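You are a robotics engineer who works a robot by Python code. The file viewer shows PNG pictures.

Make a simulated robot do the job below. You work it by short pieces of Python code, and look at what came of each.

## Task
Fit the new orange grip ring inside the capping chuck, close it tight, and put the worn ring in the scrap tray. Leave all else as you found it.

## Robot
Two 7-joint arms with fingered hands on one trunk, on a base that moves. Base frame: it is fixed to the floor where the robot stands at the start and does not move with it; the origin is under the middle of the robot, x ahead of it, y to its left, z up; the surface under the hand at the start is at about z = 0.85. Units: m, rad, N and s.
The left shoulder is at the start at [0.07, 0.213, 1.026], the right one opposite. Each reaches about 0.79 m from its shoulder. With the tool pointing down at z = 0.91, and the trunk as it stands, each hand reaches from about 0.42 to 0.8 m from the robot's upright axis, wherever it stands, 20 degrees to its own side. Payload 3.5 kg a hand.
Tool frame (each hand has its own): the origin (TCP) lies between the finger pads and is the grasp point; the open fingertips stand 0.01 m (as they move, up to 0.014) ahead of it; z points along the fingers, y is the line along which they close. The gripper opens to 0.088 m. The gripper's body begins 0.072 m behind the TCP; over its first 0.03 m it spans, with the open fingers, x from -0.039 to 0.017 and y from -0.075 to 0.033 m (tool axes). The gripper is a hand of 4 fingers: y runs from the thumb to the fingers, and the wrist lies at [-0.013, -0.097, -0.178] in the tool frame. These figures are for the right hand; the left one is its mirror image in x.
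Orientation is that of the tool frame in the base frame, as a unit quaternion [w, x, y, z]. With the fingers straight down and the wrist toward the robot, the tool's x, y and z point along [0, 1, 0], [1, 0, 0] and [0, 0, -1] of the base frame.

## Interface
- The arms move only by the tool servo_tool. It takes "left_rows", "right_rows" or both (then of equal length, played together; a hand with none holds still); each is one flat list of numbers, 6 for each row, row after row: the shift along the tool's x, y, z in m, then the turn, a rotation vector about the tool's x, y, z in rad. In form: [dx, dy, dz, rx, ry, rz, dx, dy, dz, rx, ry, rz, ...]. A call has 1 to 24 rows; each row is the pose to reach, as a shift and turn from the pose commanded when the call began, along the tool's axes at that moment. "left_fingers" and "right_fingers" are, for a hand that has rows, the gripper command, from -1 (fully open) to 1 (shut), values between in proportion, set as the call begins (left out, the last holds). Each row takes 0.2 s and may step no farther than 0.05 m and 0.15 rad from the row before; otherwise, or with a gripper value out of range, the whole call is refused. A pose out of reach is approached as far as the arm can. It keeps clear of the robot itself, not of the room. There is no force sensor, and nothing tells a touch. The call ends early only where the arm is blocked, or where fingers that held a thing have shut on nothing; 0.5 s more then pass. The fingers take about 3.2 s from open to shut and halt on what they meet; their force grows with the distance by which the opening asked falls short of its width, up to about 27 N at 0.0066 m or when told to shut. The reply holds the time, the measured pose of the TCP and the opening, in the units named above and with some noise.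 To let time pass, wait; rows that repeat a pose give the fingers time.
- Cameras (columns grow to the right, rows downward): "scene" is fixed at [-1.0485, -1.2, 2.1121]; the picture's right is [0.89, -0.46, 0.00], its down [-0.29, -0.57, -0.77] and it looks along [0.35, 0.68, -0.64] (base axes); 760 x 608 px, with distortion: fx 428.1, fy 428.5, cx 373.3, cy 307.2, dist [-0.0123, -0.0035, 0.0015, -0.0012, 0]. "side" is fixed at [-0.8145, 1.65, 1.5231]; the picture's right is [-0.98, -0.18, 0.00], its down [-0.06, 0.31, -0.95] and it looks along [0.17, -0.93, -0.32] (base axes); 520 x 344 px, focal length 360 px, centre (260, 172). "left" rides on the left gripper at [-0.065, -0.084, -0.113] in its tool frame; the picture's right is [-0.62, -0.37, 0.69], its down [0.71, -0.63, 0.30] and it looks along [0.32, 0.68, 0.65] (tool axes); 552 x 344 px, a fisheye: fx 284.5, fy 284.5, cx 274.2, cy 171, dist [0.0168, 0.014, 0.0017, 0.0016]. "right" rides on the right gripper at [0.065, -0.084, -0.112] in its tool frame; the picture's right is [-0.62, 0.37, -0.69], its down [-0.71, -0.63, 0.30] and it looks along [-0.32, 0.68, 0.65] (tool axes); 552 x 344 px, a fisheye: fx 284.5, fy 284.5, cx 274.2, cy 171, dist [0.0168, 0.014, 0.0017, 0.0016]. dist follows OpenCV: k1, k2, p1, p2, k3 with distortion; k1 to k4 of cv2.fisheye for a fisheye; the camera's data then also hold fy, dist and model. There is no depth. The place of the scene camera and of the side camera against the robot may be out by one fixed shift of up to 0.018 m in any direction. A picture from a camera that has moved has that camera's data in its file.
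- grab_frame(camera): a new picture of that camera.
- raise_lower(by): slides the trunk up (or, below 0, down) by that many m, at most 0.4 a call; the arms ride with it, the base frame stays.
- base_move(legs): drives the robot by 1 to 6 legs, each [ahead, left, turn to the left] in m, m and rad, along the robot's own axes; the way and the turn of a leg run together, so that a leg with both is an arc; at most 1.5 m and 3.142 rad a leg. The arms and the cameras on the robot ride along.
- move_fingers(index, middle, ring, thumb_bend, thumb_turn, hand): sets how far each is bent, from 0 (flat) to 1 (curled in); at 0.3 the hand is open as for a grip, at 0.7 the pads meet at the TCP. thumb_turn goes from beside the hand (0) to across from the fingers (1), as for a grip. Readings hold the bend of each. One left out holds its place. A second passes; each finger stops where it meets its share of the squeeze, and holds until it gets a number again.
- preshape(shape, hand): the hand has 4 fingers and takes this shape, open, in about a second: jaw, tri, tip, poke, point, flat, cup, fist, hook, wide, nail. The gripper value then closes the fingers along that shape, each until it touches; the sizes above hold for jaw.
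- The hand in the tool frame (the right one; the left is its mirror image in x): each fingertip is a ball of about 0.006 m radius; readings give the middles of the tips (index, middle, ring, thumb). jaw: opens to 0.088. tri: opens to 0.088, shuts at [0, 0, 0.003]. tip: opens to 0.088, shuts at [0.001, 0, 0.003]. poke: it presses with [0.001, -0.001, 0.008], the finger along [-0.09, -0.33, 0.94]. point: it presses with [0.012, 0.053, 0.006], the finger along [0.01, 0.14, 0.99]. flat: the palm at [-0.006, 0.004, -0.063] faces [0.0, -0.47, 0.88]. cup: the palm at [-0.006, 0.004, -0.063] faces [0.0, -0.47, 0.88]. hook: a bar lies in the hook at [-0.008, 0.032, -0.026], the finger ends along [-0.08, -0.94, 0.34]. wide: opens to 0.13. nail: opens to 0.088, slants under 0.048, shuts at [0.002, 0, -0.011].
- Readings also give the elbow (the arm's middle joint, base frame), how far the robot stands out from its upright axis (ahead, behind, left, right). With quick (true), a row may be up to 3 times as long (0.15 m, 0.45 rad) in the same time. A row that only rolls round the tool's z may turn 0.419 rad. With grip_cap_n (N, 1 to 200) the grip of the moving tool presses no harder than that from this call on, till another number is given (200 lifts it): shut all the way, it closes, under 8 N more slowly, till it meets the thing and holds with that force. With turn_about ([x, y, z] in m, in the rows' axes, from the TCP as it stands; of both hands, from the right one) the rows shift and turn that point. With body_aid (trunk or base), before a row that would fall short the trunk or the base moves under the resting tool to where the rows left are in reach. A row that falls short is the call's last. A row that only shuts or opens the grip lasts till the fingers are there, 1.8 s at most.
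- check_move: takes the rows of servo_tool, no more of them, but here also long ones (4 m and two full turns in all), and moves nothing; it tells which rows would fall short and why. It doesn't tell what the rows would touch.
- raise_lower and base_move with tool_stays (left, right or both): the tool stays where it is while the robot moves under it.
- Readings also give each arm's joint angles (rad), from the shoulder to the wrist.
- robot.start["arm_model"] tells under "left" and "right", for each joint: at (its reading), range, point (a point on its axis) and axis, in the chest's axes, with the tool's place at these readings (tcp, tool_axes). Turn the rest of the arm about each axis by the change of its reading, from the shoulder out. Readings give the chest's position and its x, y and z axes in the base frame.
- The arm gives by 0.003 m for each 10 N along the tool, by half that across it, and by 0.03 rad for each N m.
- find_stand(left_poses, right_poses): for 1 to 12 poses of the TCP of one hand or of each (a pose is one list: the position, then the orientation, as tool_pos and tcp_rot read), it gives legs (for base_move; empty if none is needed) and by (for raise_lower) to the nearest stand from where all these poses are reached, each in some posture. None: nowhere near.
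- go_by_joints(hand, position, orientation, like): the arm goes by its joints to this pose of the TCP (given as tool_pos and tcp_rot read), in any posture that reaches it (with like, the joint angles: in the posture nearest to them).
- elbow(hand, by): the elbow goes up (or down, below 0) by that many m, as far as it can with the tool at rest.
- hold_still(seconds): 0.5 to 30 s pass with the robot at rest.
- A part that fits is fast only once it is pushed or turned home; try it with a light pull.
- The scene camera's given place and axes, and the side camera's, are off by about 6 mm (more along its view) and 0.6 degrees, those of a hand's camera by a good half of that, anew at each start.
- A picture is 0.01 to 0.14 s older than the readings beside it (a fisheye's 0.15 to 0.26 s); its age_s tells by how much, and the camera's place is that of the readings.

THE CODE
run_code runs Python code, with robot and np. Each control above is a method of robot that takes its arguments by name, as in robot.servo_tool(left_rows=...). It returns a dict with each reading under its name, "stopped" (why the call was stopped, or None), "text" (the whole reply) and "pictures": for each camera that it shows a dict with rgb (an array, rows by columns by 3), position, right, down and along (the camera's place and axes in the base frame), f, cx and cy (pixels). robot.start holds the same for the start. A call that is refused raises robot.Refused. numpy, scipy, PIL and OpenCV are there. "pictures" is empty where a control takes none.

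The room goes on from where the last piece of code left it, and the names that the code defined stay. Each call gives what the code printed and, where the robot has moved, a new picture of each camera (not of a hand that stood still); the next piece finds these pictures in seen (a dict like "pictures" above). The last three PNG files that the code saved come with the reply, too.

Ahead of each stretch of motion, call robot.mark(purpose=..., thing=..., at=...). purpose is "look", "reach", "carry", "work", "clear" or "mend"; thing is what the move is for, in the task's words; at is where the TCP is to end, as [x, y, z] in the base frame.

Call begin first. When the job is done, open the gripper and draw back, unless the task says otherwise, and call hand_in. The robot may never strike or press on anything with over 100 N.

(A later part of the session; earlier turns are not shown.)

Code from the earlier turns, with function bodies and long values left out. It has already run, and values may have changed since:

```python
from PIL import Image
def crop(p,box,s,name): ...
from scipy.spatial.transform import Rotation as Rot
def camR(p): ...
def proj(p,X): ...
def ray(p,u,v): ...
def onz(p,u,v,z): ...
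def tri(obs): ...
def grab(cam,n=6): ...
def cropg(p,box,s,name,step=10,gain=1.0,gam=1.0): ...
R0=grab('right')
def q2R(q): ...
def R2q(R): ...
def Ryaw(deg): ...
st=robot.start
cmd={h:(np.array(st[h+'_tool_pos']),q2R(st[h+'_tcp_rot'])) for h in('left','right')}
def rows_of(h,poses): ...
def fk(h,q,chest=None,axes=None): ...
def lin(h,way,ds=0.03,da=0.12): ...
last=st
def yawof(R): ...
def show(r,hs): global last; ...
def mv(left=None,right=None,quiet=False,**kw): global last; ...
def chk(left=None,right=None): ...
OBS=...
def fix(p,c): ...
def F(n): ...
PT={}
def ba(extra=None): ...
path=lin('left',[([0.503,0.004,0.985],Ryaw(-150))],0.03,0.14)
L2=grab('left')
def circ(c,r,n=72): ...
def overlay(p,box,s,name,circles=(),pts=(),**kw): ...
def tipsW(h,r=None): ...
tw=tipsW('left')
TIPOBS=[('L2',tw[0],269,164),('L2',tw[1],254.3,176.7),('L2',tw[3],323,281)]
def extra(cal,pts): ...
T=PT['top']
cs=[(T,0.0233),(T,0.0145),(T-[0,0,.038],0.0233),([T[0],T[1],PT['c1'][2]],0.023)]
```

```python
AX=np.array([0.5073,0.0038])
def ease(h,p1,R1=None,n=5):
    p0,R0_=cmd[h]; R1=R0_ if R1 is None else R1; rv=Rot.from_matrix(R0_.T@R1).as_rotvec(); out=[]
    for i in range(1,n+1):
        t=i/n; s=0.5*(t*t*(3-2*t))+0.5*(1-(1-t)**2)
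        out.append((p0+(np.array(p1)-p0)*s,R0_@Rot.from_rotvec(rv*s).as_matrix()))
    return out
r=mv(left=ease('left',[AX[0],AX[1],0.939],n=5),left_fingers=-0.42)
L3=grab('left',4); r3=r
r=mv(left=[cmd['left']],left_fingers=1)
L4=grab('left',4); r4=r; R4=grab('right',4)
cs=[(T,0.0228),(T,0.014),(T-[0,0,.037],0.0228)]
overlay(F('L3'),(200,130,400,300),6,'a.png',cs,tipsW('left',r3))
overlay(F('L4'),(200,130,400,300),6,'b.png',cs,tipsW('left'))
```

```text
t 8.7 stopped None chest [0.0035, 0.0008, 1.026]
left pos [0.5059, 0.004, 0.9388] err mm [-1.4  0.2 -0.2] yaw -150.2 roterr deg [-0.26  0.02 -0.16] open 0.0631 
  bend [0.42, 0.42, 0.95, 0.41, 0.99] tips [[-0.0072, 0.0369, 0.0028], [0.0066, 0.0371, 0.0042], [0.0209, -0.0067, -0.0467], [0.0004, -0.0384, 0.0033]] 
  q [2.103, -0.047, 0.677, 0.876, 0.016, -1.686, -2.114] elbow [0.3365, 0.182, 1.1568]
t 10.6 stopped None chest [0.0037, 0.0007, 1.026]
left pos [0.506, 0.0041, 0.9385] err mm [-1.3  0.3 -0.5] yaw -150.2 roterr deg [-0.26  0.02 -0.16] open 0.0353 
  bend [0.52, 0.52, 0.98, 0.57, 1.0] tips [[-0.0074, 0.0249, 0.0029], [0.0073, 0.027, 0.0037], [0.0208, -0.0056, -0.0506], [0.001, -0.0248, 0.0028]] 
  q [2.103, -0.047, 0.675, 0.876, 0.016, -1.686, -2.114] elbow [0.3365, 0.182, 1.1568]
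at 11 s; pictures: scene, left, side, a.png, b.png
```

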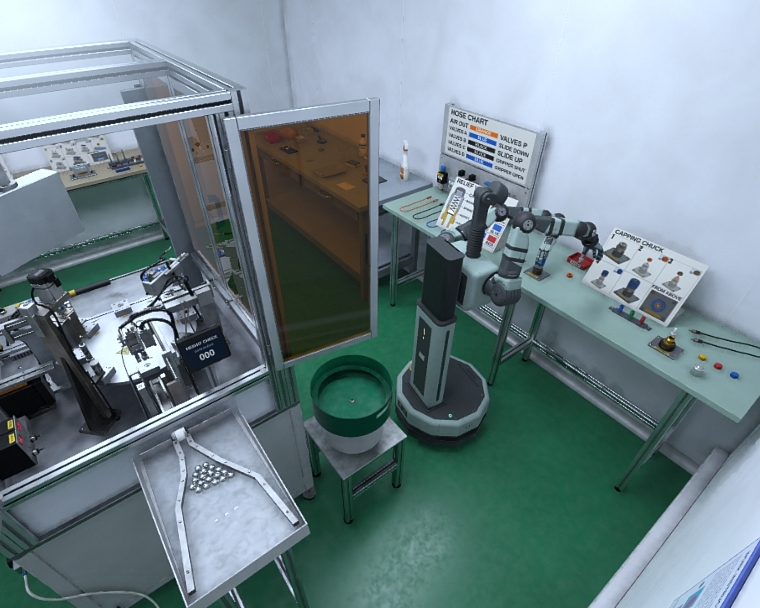

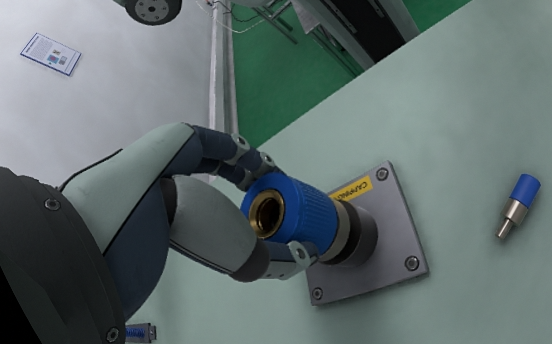

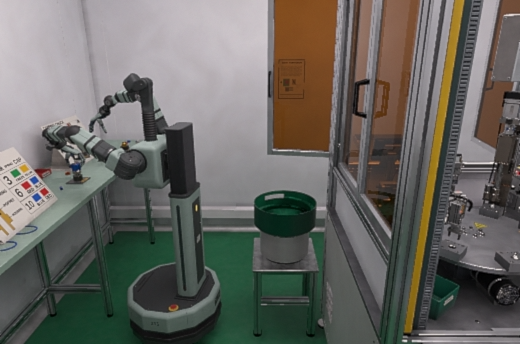

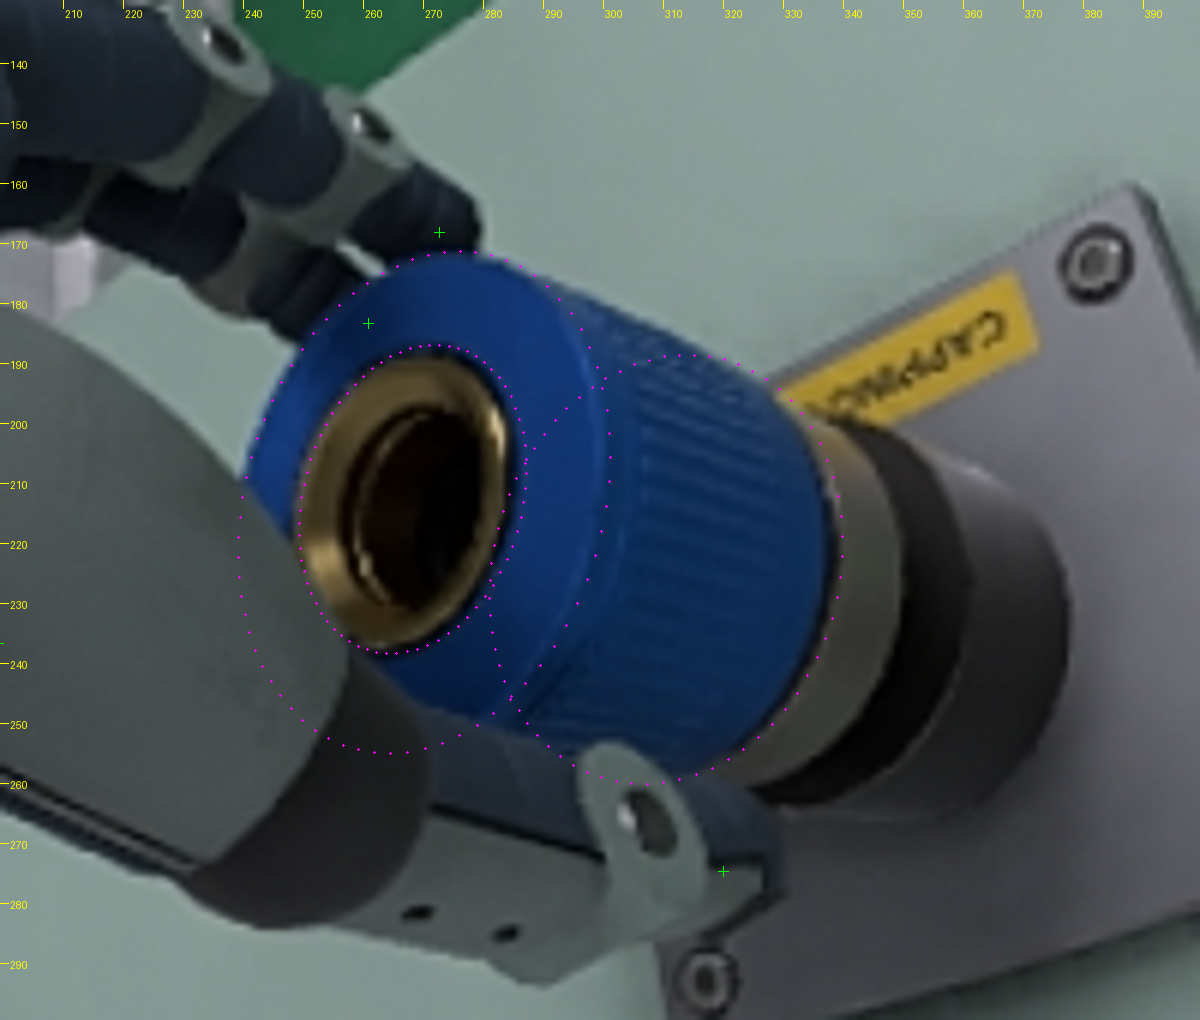

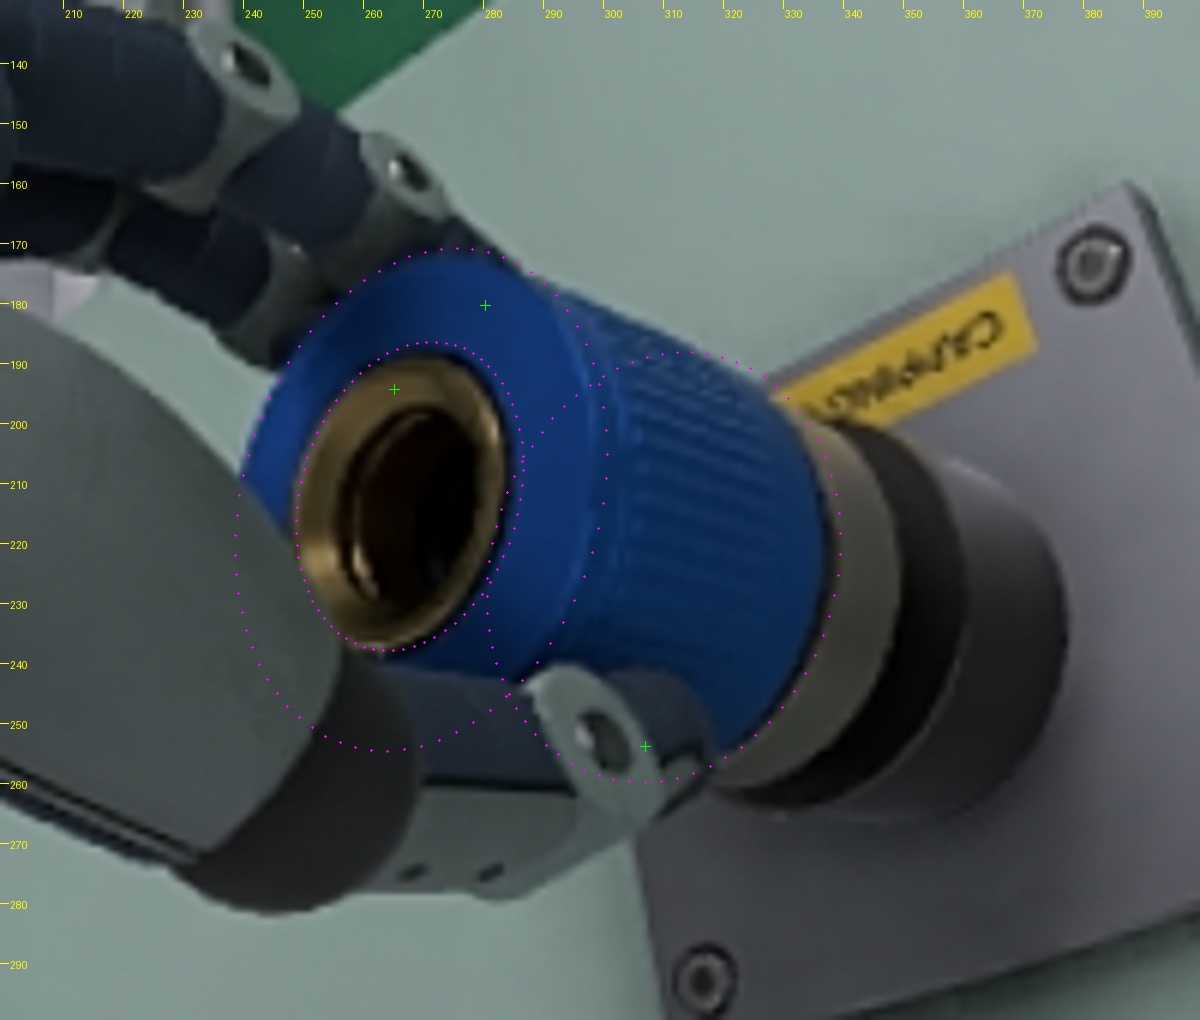

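```python
AX=np.array([0.5075,0.0028])
def turn(h,y0,y1,p1,n):
    p0=cmd[h][0]; w=np.ones(n); w[0]=.45; w[1]=.8; w[-1]=.55; s=np.cumsum(w)/w.sum()
    return [(p0+(np.array(p1)-p0)*t,Ryaw(y0+(y1-y0)*t)) for t in s]
robot.mark(purpose='work',thing='blue sleeve of the capping chuck',at=[AX[0],AX[1],0.9405])
path=turn('left',-150,25,[AX[0],AX[1],0.9405],14)
if chk(left=path):
    try: r=mv(left=path)
    except robot.Refused as e:
        print(e); r=mv(left=turn('left',-150,25,[AX[0],AX[1],0.9405],22))
L5=grab('left',4); r5=r; R5=grab('right',4)
overlay(F('L5'),(200,130,400,300),6,'a.png',cs,tipsW('left'))
def side(ims,name):
    o=Image.new('RGB',(sum(i.width for i in ims),max(i.height for i in ims))); x=0
    for i in ims: o.paste(i,(x,0)); x+=i.width
    o.save(name)
side([cropg(p,(0,15,60,135),8,None) for p in (R0,R4,R5)],'b.png')
```

```text
every row is in reach
t 13.9 stopped None chest [0.0043, -0.0005, 1.0256]
left pos [0.5066, 0.0008, 0.9405] err mm [-0.9 -2.   0. ] yaw 25.2 roterr deg [-0.03 -0.25  0.16] open 0.0333 
  bend [0.52, 0.52, 1.0, 0.56, 1.0] tips [[-0.0074, 0.0249, 0.0029], [0.0065, 0.0254, 0.0034], [0.0211, -0.0036, -0.0558], [0.0008, -0.0247, 0.0018]] 
  q [2.452, -0.138, 1.023, 1.597, 1.244, -0.291, 0.454] elbow [0.2669, 0.1463, 1.2411]
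at 14 s; pictures: scene, left, side, a.png, b.png
```

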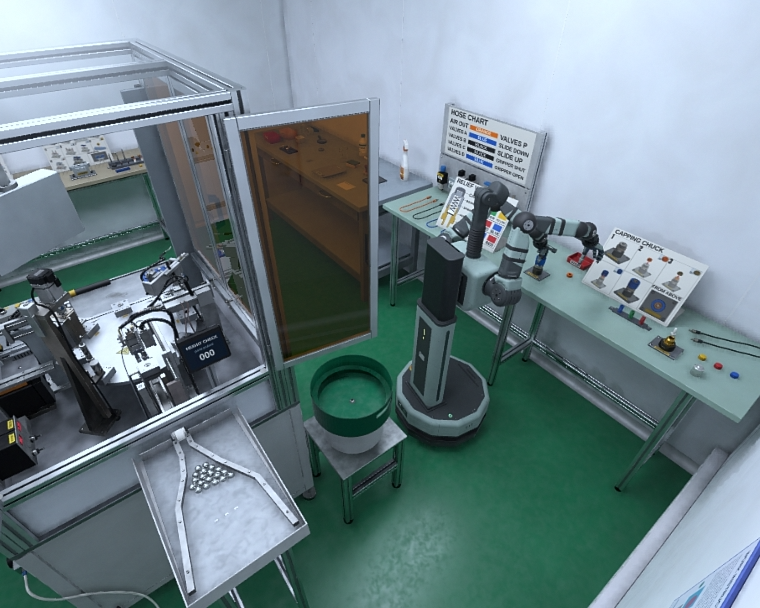

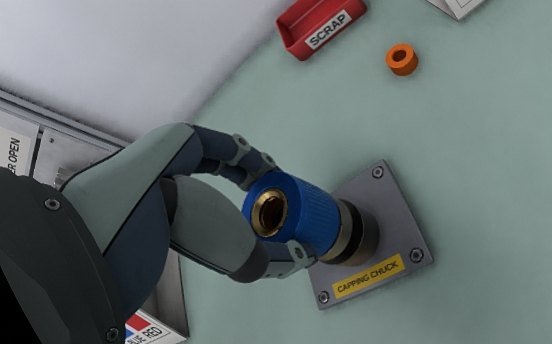

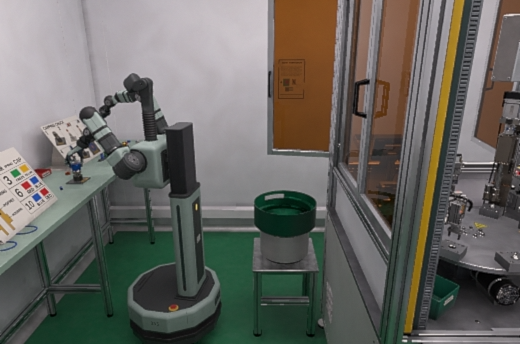

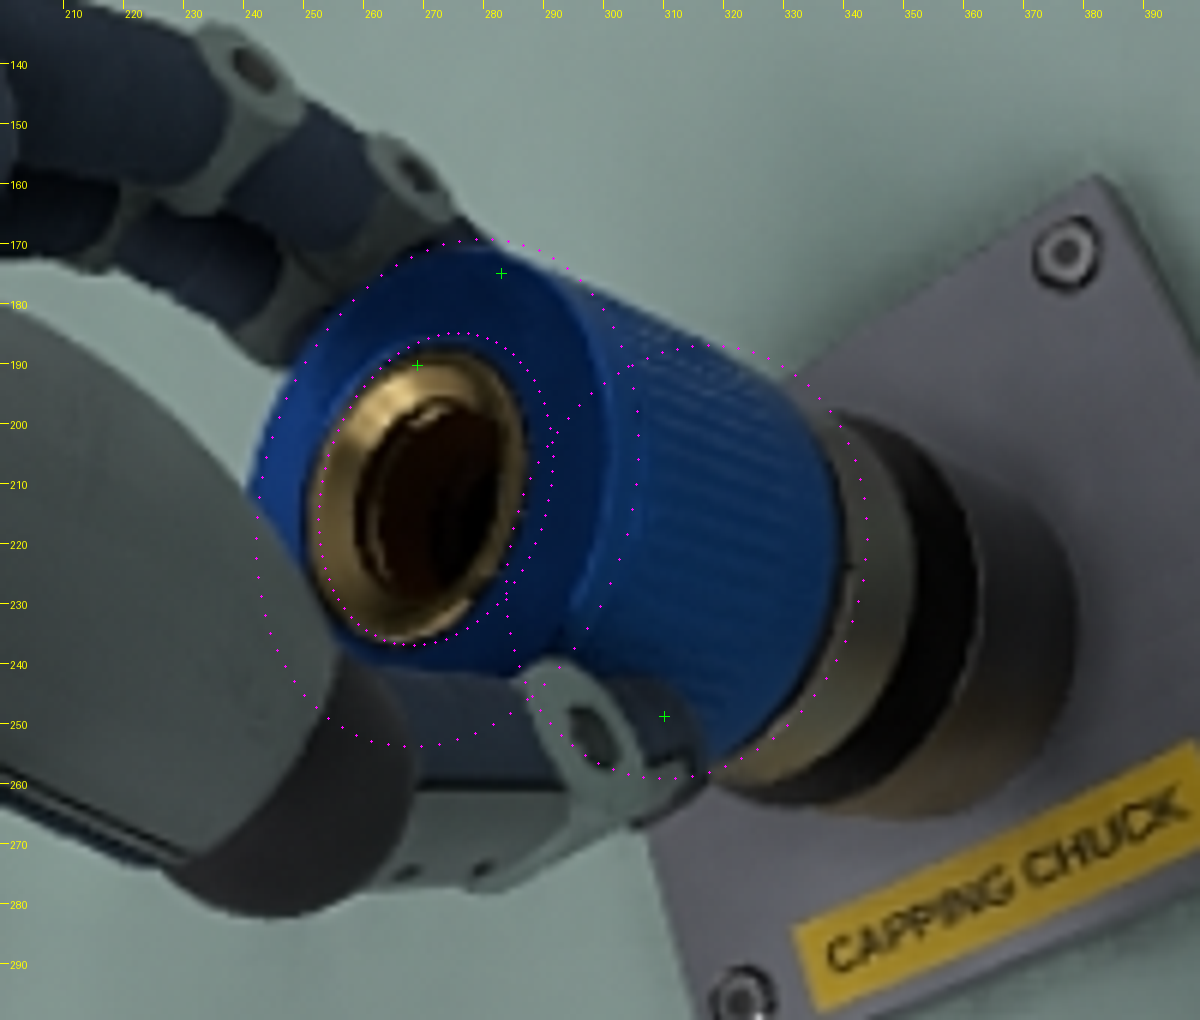

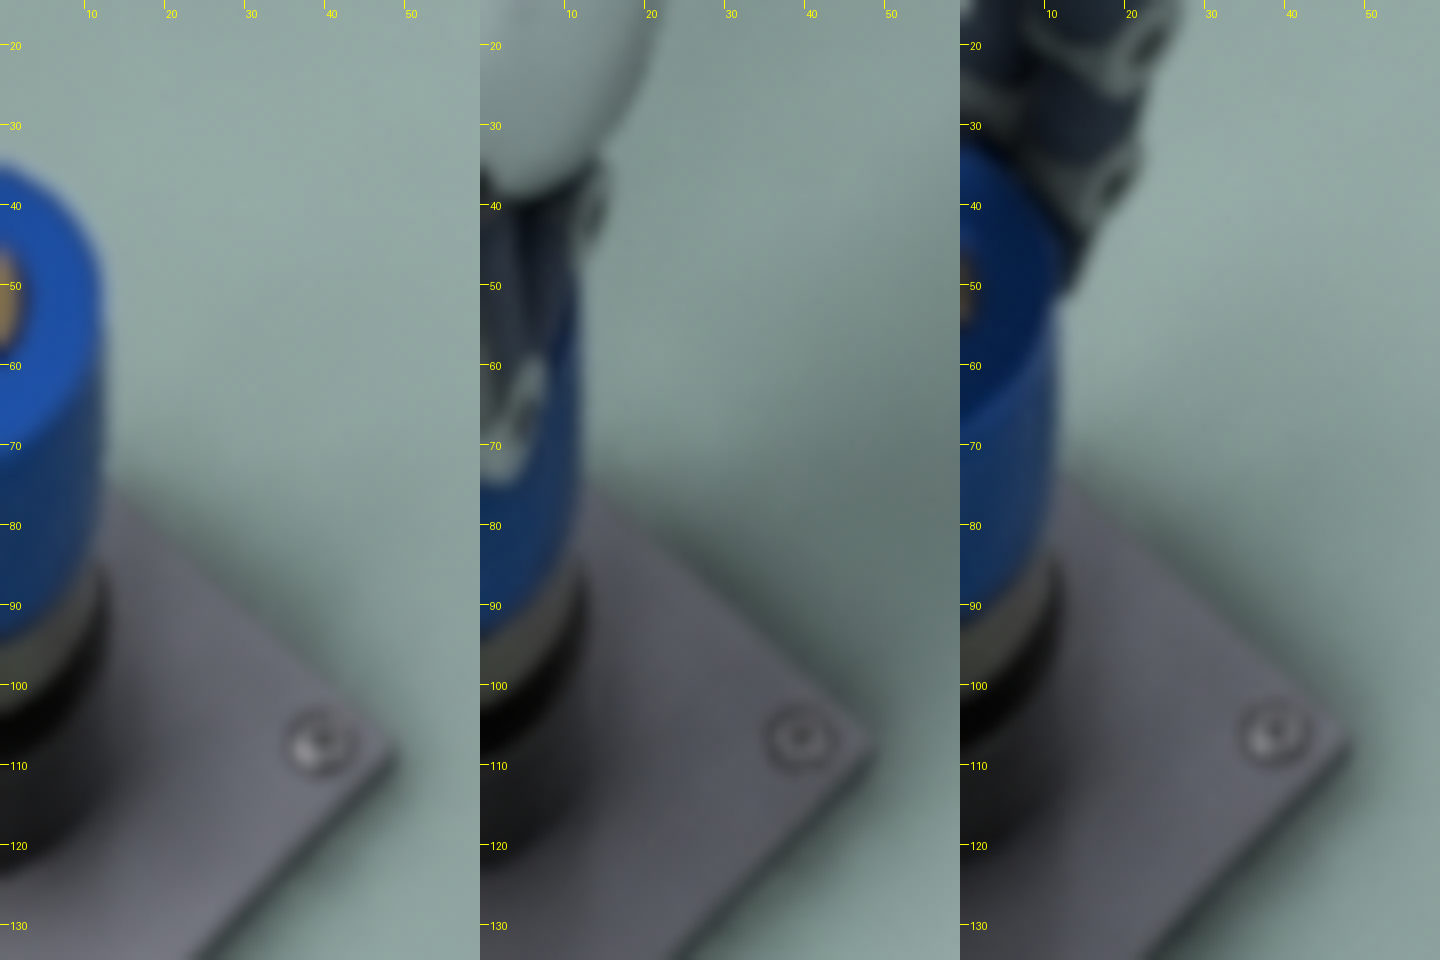

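```python
def regrip(h,y0,y1,p1,n=9,op=-0.3):
    mv(**{h:[cmd[h]],h+'_fingers':op},quiet=True); print('open',last[h+'_opening'],last['t'])
    path=turn(h,y0,y1,p1,n)
    assert chk(**{h:path})
    mv(**{h:path},quiet=True)
    return mv(**{h:[cmd[h]],h+'_fingers':1})
r=regrip('left',25,-160,[AX[0],AX[1],0.940],n=10)
L6=grab('left',4); r6=r
path=turn('left',-160,30,[AX[0],AX[1],0.943],12)
if chk(left=path): r=mv(left=path)
L7=grab('left',4); r7=r; R7=grab('right',4)
side([cropg(p,(240,160,390,280),5,None,gam=0.7) for p in (L5,L7)],'a.png')
side([cropg(p,(240,160,390,280),5,None,gam=0.7) for p in (L4,L6)],'c.png')
side([cropg(p,(0,15,60,135),8,None) for p in (R0,R5,R7)],'b.png')
for i in range(4):
    p=robot.grab_frame(camera='left')['pictures']['left']; print(p['position'],p['along'])
print(r['pictures']['left']['position'] if r['pictures'] else None)
```

```text
open 0.0594 15.6
left hand would fall short: row 10 (row 10: the arm would meet the robot's body; short by 0.0 m and 2.81 rad; another posture of the arm reaches the last pose; with body_aid the robot looks for a place from which the rows are in reach)
Traceback (most recent call last):
  File "code15", line 8, in <module>
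    r=regrip('left',25,-160,[AX[0],AX[1],0.940],n=10)
  File "code15", line 5, in regrip
    assert chk(**{h:path})
           ~~~^^^^^^^^^^^^
AssertionError
at 16 s; pictures: scene, left, side
```

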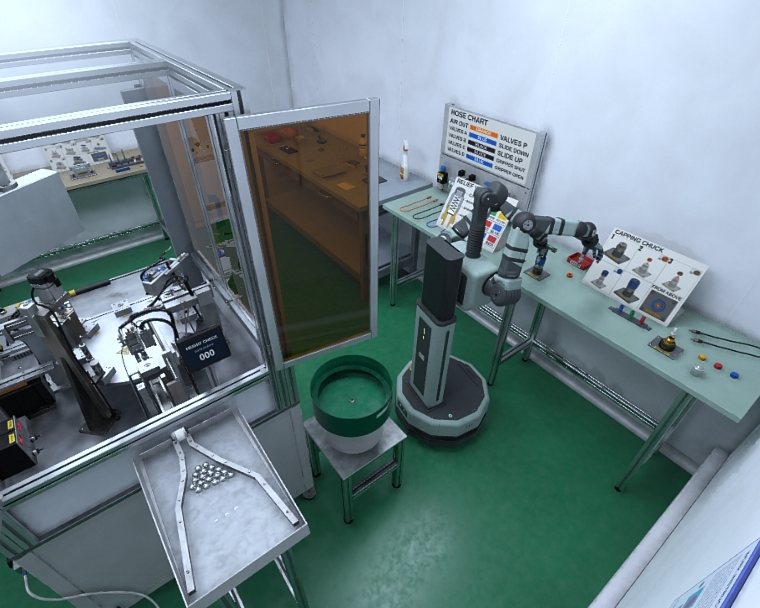

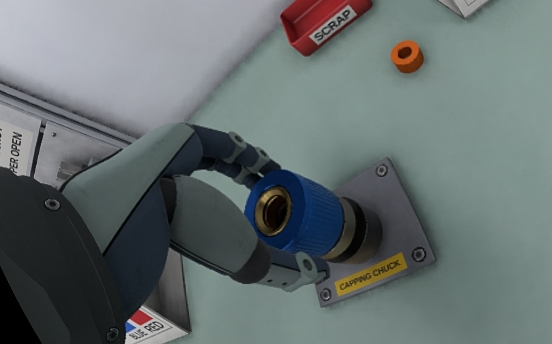

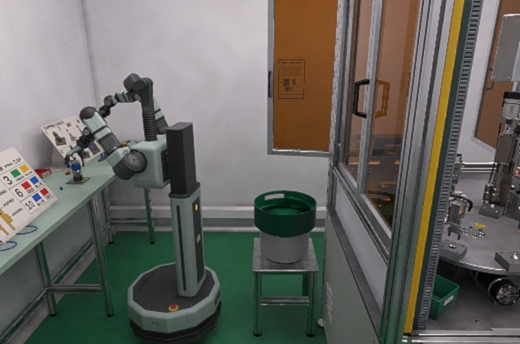

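```python
show(last,['left']); L5b=grab('left',4); r5b=last
print(L5['position'],L5b['position'],L5['along'],L5b['along'])
path=turn('left',25,-153,[AX[0],AX[1],0.940],10)
assert chk(left=path)
mv(left=path,quiet=True)
r=mv(left=[cmd['left']],left_fingers=1)
L6=grab('left',4); r6=r
path=turn('left',-153,25,[AX[0],AX[1],0.943],12)
if chk(left=path): r=mv(left=path)
import time
for i in range(4):
    p=robot.grab_frame(camera='left')['pictures']['left']; print(p['position'],p['along'],p['age_s']); time.sleep(0.2)
L7=grab('left',4); r7=r; R7=grab('right',4)
side([cropg(p,(240,160,390,280),5,None,gam=0.7) for p in (L5b,L7)],'a.png')
side([cropg(p,(240,160,390,280),5,None,gam=0.7) for p in (L4,L6)],'c.png')
side([cropg(p,(0,15,60,135),8,None) for p in (R0,R5,R7)],'b.png')
```

```text
t 15.6 stopped None chest [0.0027, 0.0002, 1.0255]
left pos [0.5062, 0.0023, 0.9421] err mm [-1.3 -0.5  1.6] yaw 25.2 roterr deg [0.16 0.04 0.16] open 0.0594 
  bend [0.43, 0.43, 0.95, 0.43, 0.99] tips [[-0.0074, 0.0357, 0.0042], [0.0076, 0.0357, 0.0046], [0.0207, -0.0058, -0.0469], [-0.0004, -0.0361, 0.0031]] 
  q [2.452, -0.14, 1.019, 1.59, 1.244, -0.3, 0.443] elbow [0.2669, 0.1463, 1.2411]
[ 0.4567 -0.0918  1.052 ] [ 0.4562 -0.0901  1.0535] [ 0.4807  0.5846 -0.6535] [ 0.4794  0.5858 -0.6535]
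every row is in reach
t 19.8 stopped None chest [0.0034, -0.0009, 1.0247]
left pos [0.5052, 0.0018, 0.9413] err mm [-2.3 -1.   1.3] yaw -152.9 roterr deg [ 0.26 -0.02  0.07] open 0.0342 
  bend [0.53, 0.53, 0.98, 0.55, 1.0] tips [[-0.0075, 0.0251, 0.0035], [0.0076, 0.0246, 0.0028], [0.0209, -0.0065, -0.0496], [-0.0004, -0.0265, 0.0023]] 
  q [2.073, -0.058, 0.668, 0.829, -0.148, -1.737, -1.997] elbow [0.3361, 0.1763, 1.1483]
every row is in reach
t 22.6 stopped None chest [0.0039, -0.0037, 1.0252]
left pos [0.5058, 0.0014, 0.9418] err mm [-1.7 -1.4 -1.2] yaw 24.9 roterr deg [-0.22 -0.13 -0.09] open 0.0326 
  bend [0.52, 0.52, 1.0, 0.55, 1.0] tips [[-0.0076, 0.0247, 0.0034], [0.0065, 0.0255, 0.0037], [0.0205, -0.004, -0.0555], [-0.0006, -0.0265, 0.0032]] 
  q [2.461, -0.133, 1.018, 1.602, 1.23, -0.297, 0.452] elbow [0.2642, 0.1484, 1.2416]
[ 0.4568 -0.0914  1.0546] [ 0.4847  0.5803 -0.6544] 0.251
[ 0.4568 -0.0914  1.0546] [ 0.4847  0.5803 -0.6544] 0.251
[ 0.4568 -0.0914  1.0546] [ 0.4847  0.5803 -0.6544] 0.251
[ 0.4568 -0.0914  1.0546] [ 0.4847  0.5803 -0.6544] 0.251
at 23 s; pictures: scene, left, side, a.png, c.png, b.png
```

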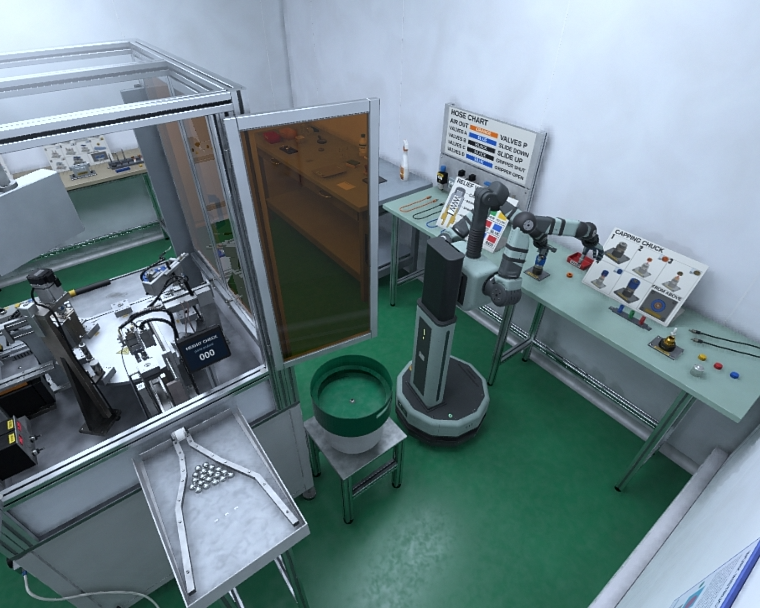

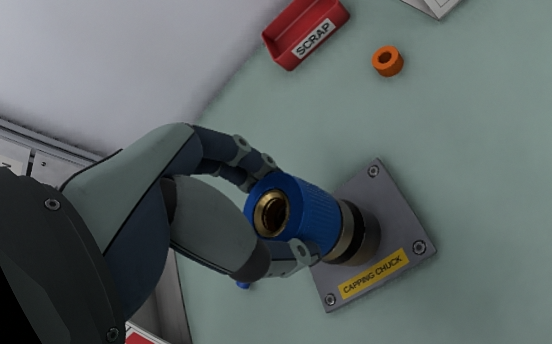

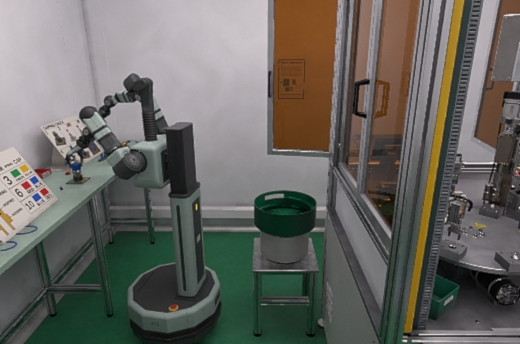

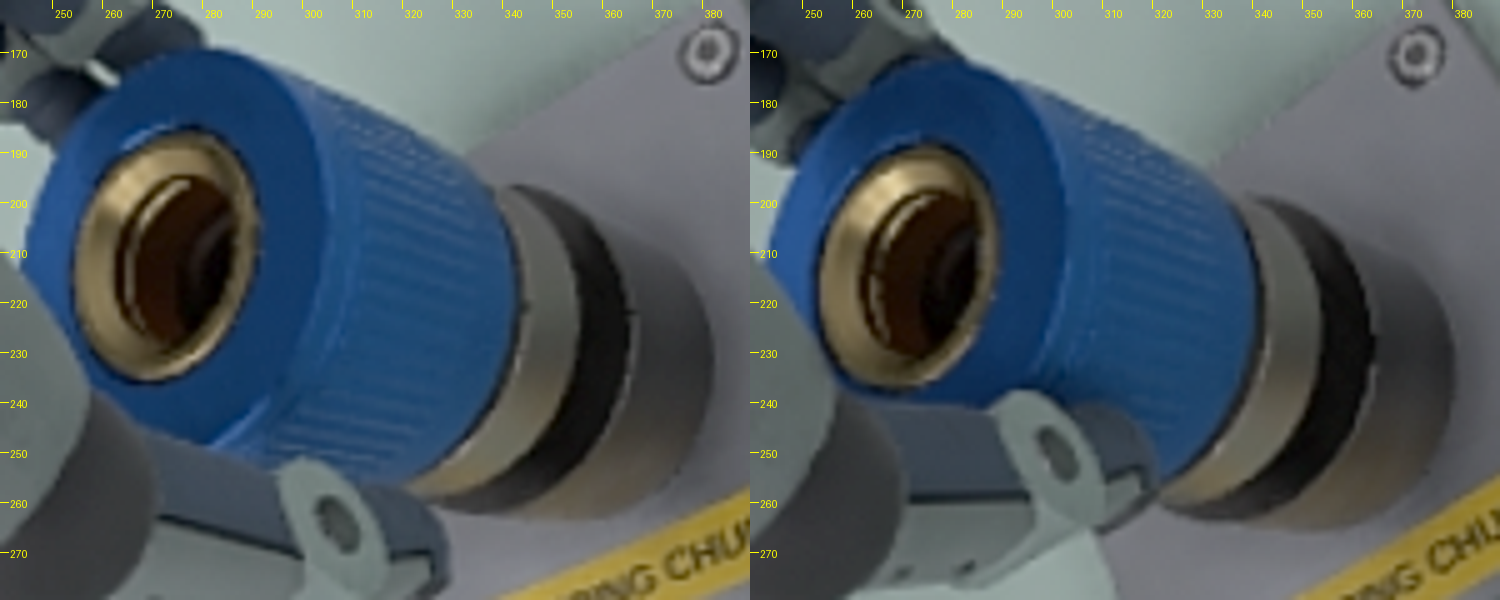

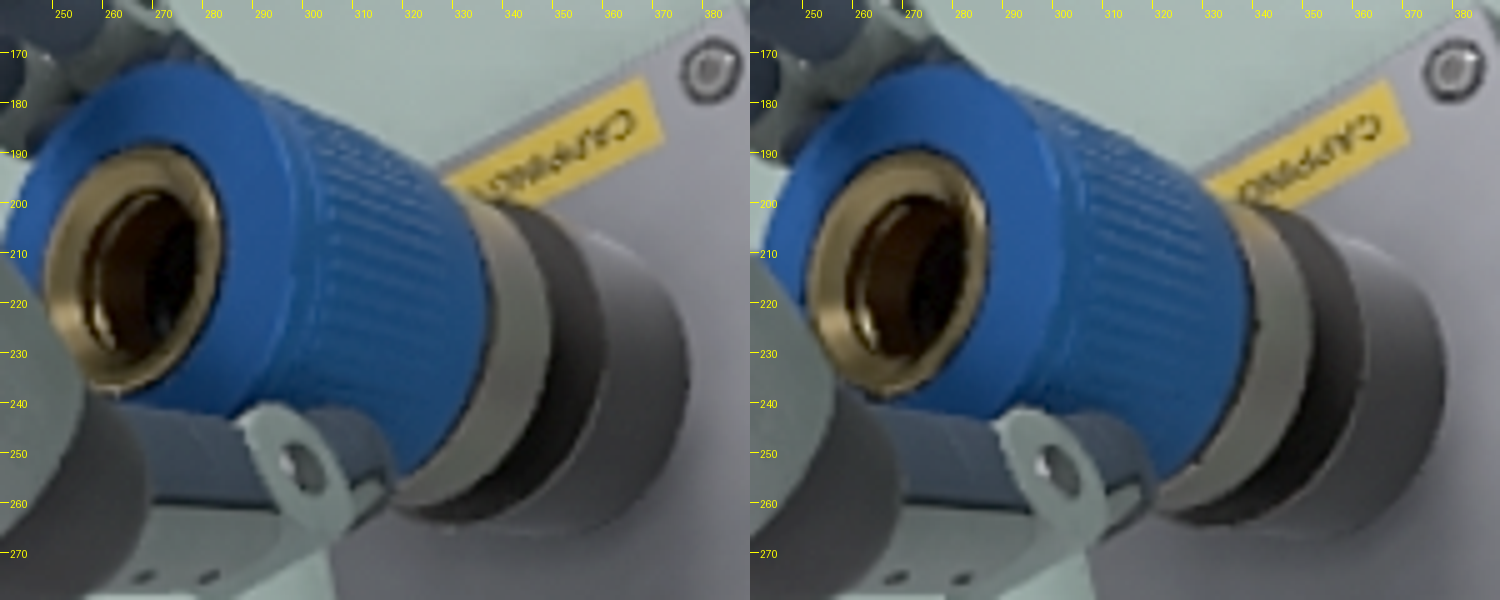

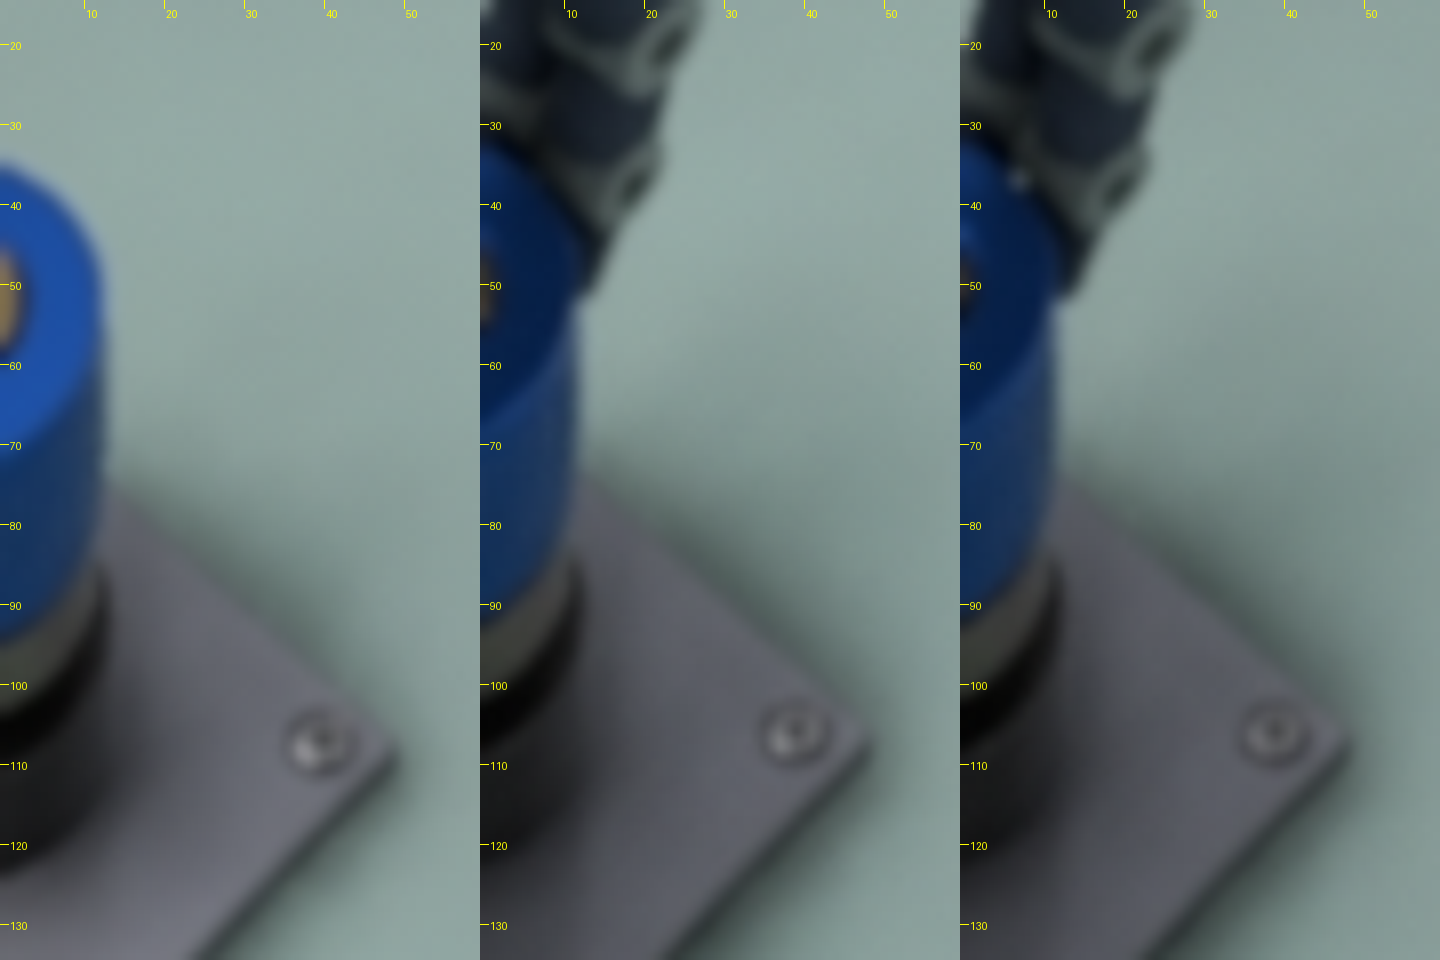

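```python
from scipy.ndimage import map_coordinates
import matplotlib
```

```text
Traceback (most recent call last):
  File "code17", line 3, in <module>
    import matplotlib
ModuleNotFoundError: No module named 'matplotlib'
at 23 s; pictures: none, as the robot has not moved
```

```python
from scipy.ndimage import map_coordinates
from PIL import ImageDraw
def sample(p,X):
    uv=proj(p,X.reshape(-1,3))
    return np.stack([map_coordinates(p['rgb'][...,k].astype(float),[uv[:,1],uv[:,0]],order=3,mode='nearest') for k in range(3)],-1).reshape(X.shape)
def unwrap(p,c=(0.506,0.002),r=0.022,z0=0.89,z1=0.965,span=35):
    a0=np.arctan2(p['position'][1]-c[1],p['position'][0]-c[0]); a=a0+np.radians(np.linspace(-span,span,200))
    z=np.arange(z1,z0,-0.0001); A,Z=np.meshgrid(a,z)
    im=sample(p,np.stack([c[0]+r*np.cos(A),c[1]+r*np.sin(A),Z],-1))
    I=Image.fromarray((np.clip(im/255,0,1)**0.6*255).astype(np.uint8)); d=ImageDraw.Draw(I)
    for zz in np.arange(z0,z1,0.005): y=(z1-zz)/0.0001; d.line([0,y,8,y],fill=(255,255,0)); d.text((10,y-5),'%.3f'%zz,fill=(255,255,0))
    return I,z,im[:,70:130].mean(1)
ims=[]
for n in ['L3','L4','L5b','L6','L7']:
    I,z,pr=unwrap(F(n)); ims.append(I)
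    b=pr[:,2]-pr[:,0]; g=np.gradient(pr[:,2]); m=(z<0.925)&(z>0.912); zb=z[m][np.argmin(g[m])]
    g=np.gradient(pr[:,1]); m=(z<0.908)&(z>0.895); zc=z[m][np.argmin(g[m])]
    print(n,zb,zc,zb-zc)
side(ims,'a.png')
```

```text
L3 0.9163000000000053 0.9002000000000071 0.016099999999998227
L4 0.9163000000000053 0.9002000000000071 0.016099999999998227
L5b 0.9217000000000047 0.9057000000000065 0.015999999999998238
L6 0.9188000000000051 0.9024000000000069 0.016399999999998194
L7 0.9221000000000047 0.9054000000000065 0.01669999999999816
at 23 s; pictures: a.png
```

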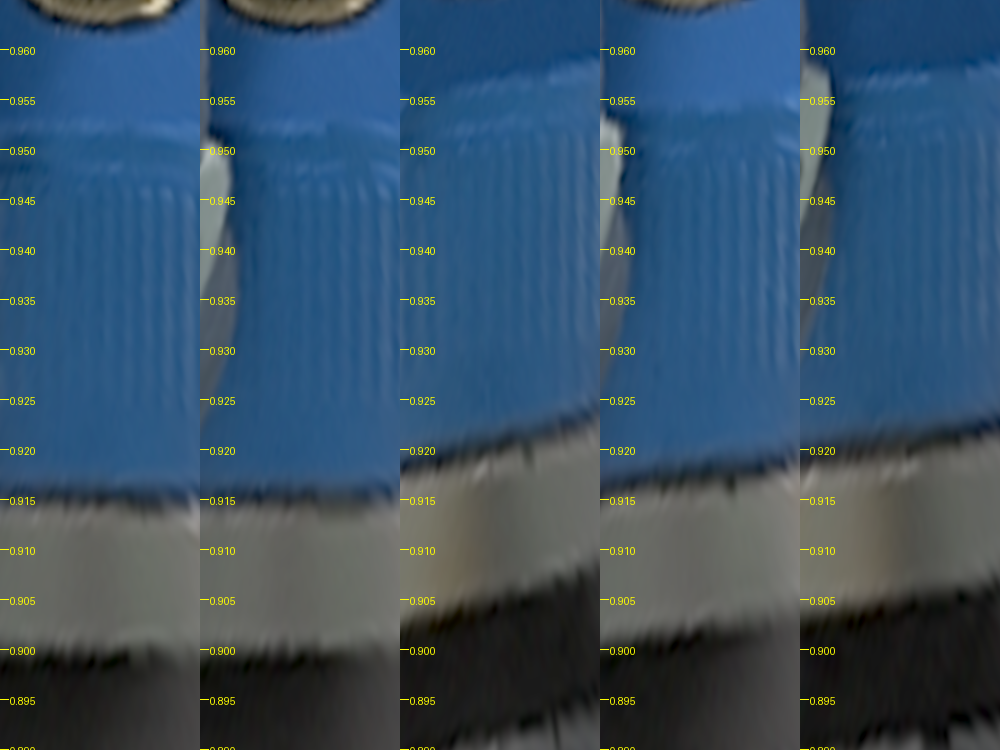

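```python
cropg(L3,(295,150,445,315),7,'a.png'); cropg(L5b,(305,145,450,315),7,'b.png'); cropg(L5b,(270,0,480,90),7,'c.png')
print(last['robot x, y, heading'],r6['robot x, y, heading'],r5b['robot x, y, heading'],r4['robot x, y, heading'],r3['robot x, y, heading'])
```

```text
[0.0008, -0.0021, -0.005] [0.0008, -0.0021, -0.005] [0.0008, -0.0021, -0.005] [0.0008, -0.0021, -0.005] [0.0008, -0.0021, -0.005]
at 23 s; pictures: a.png, b.png, c.png
```

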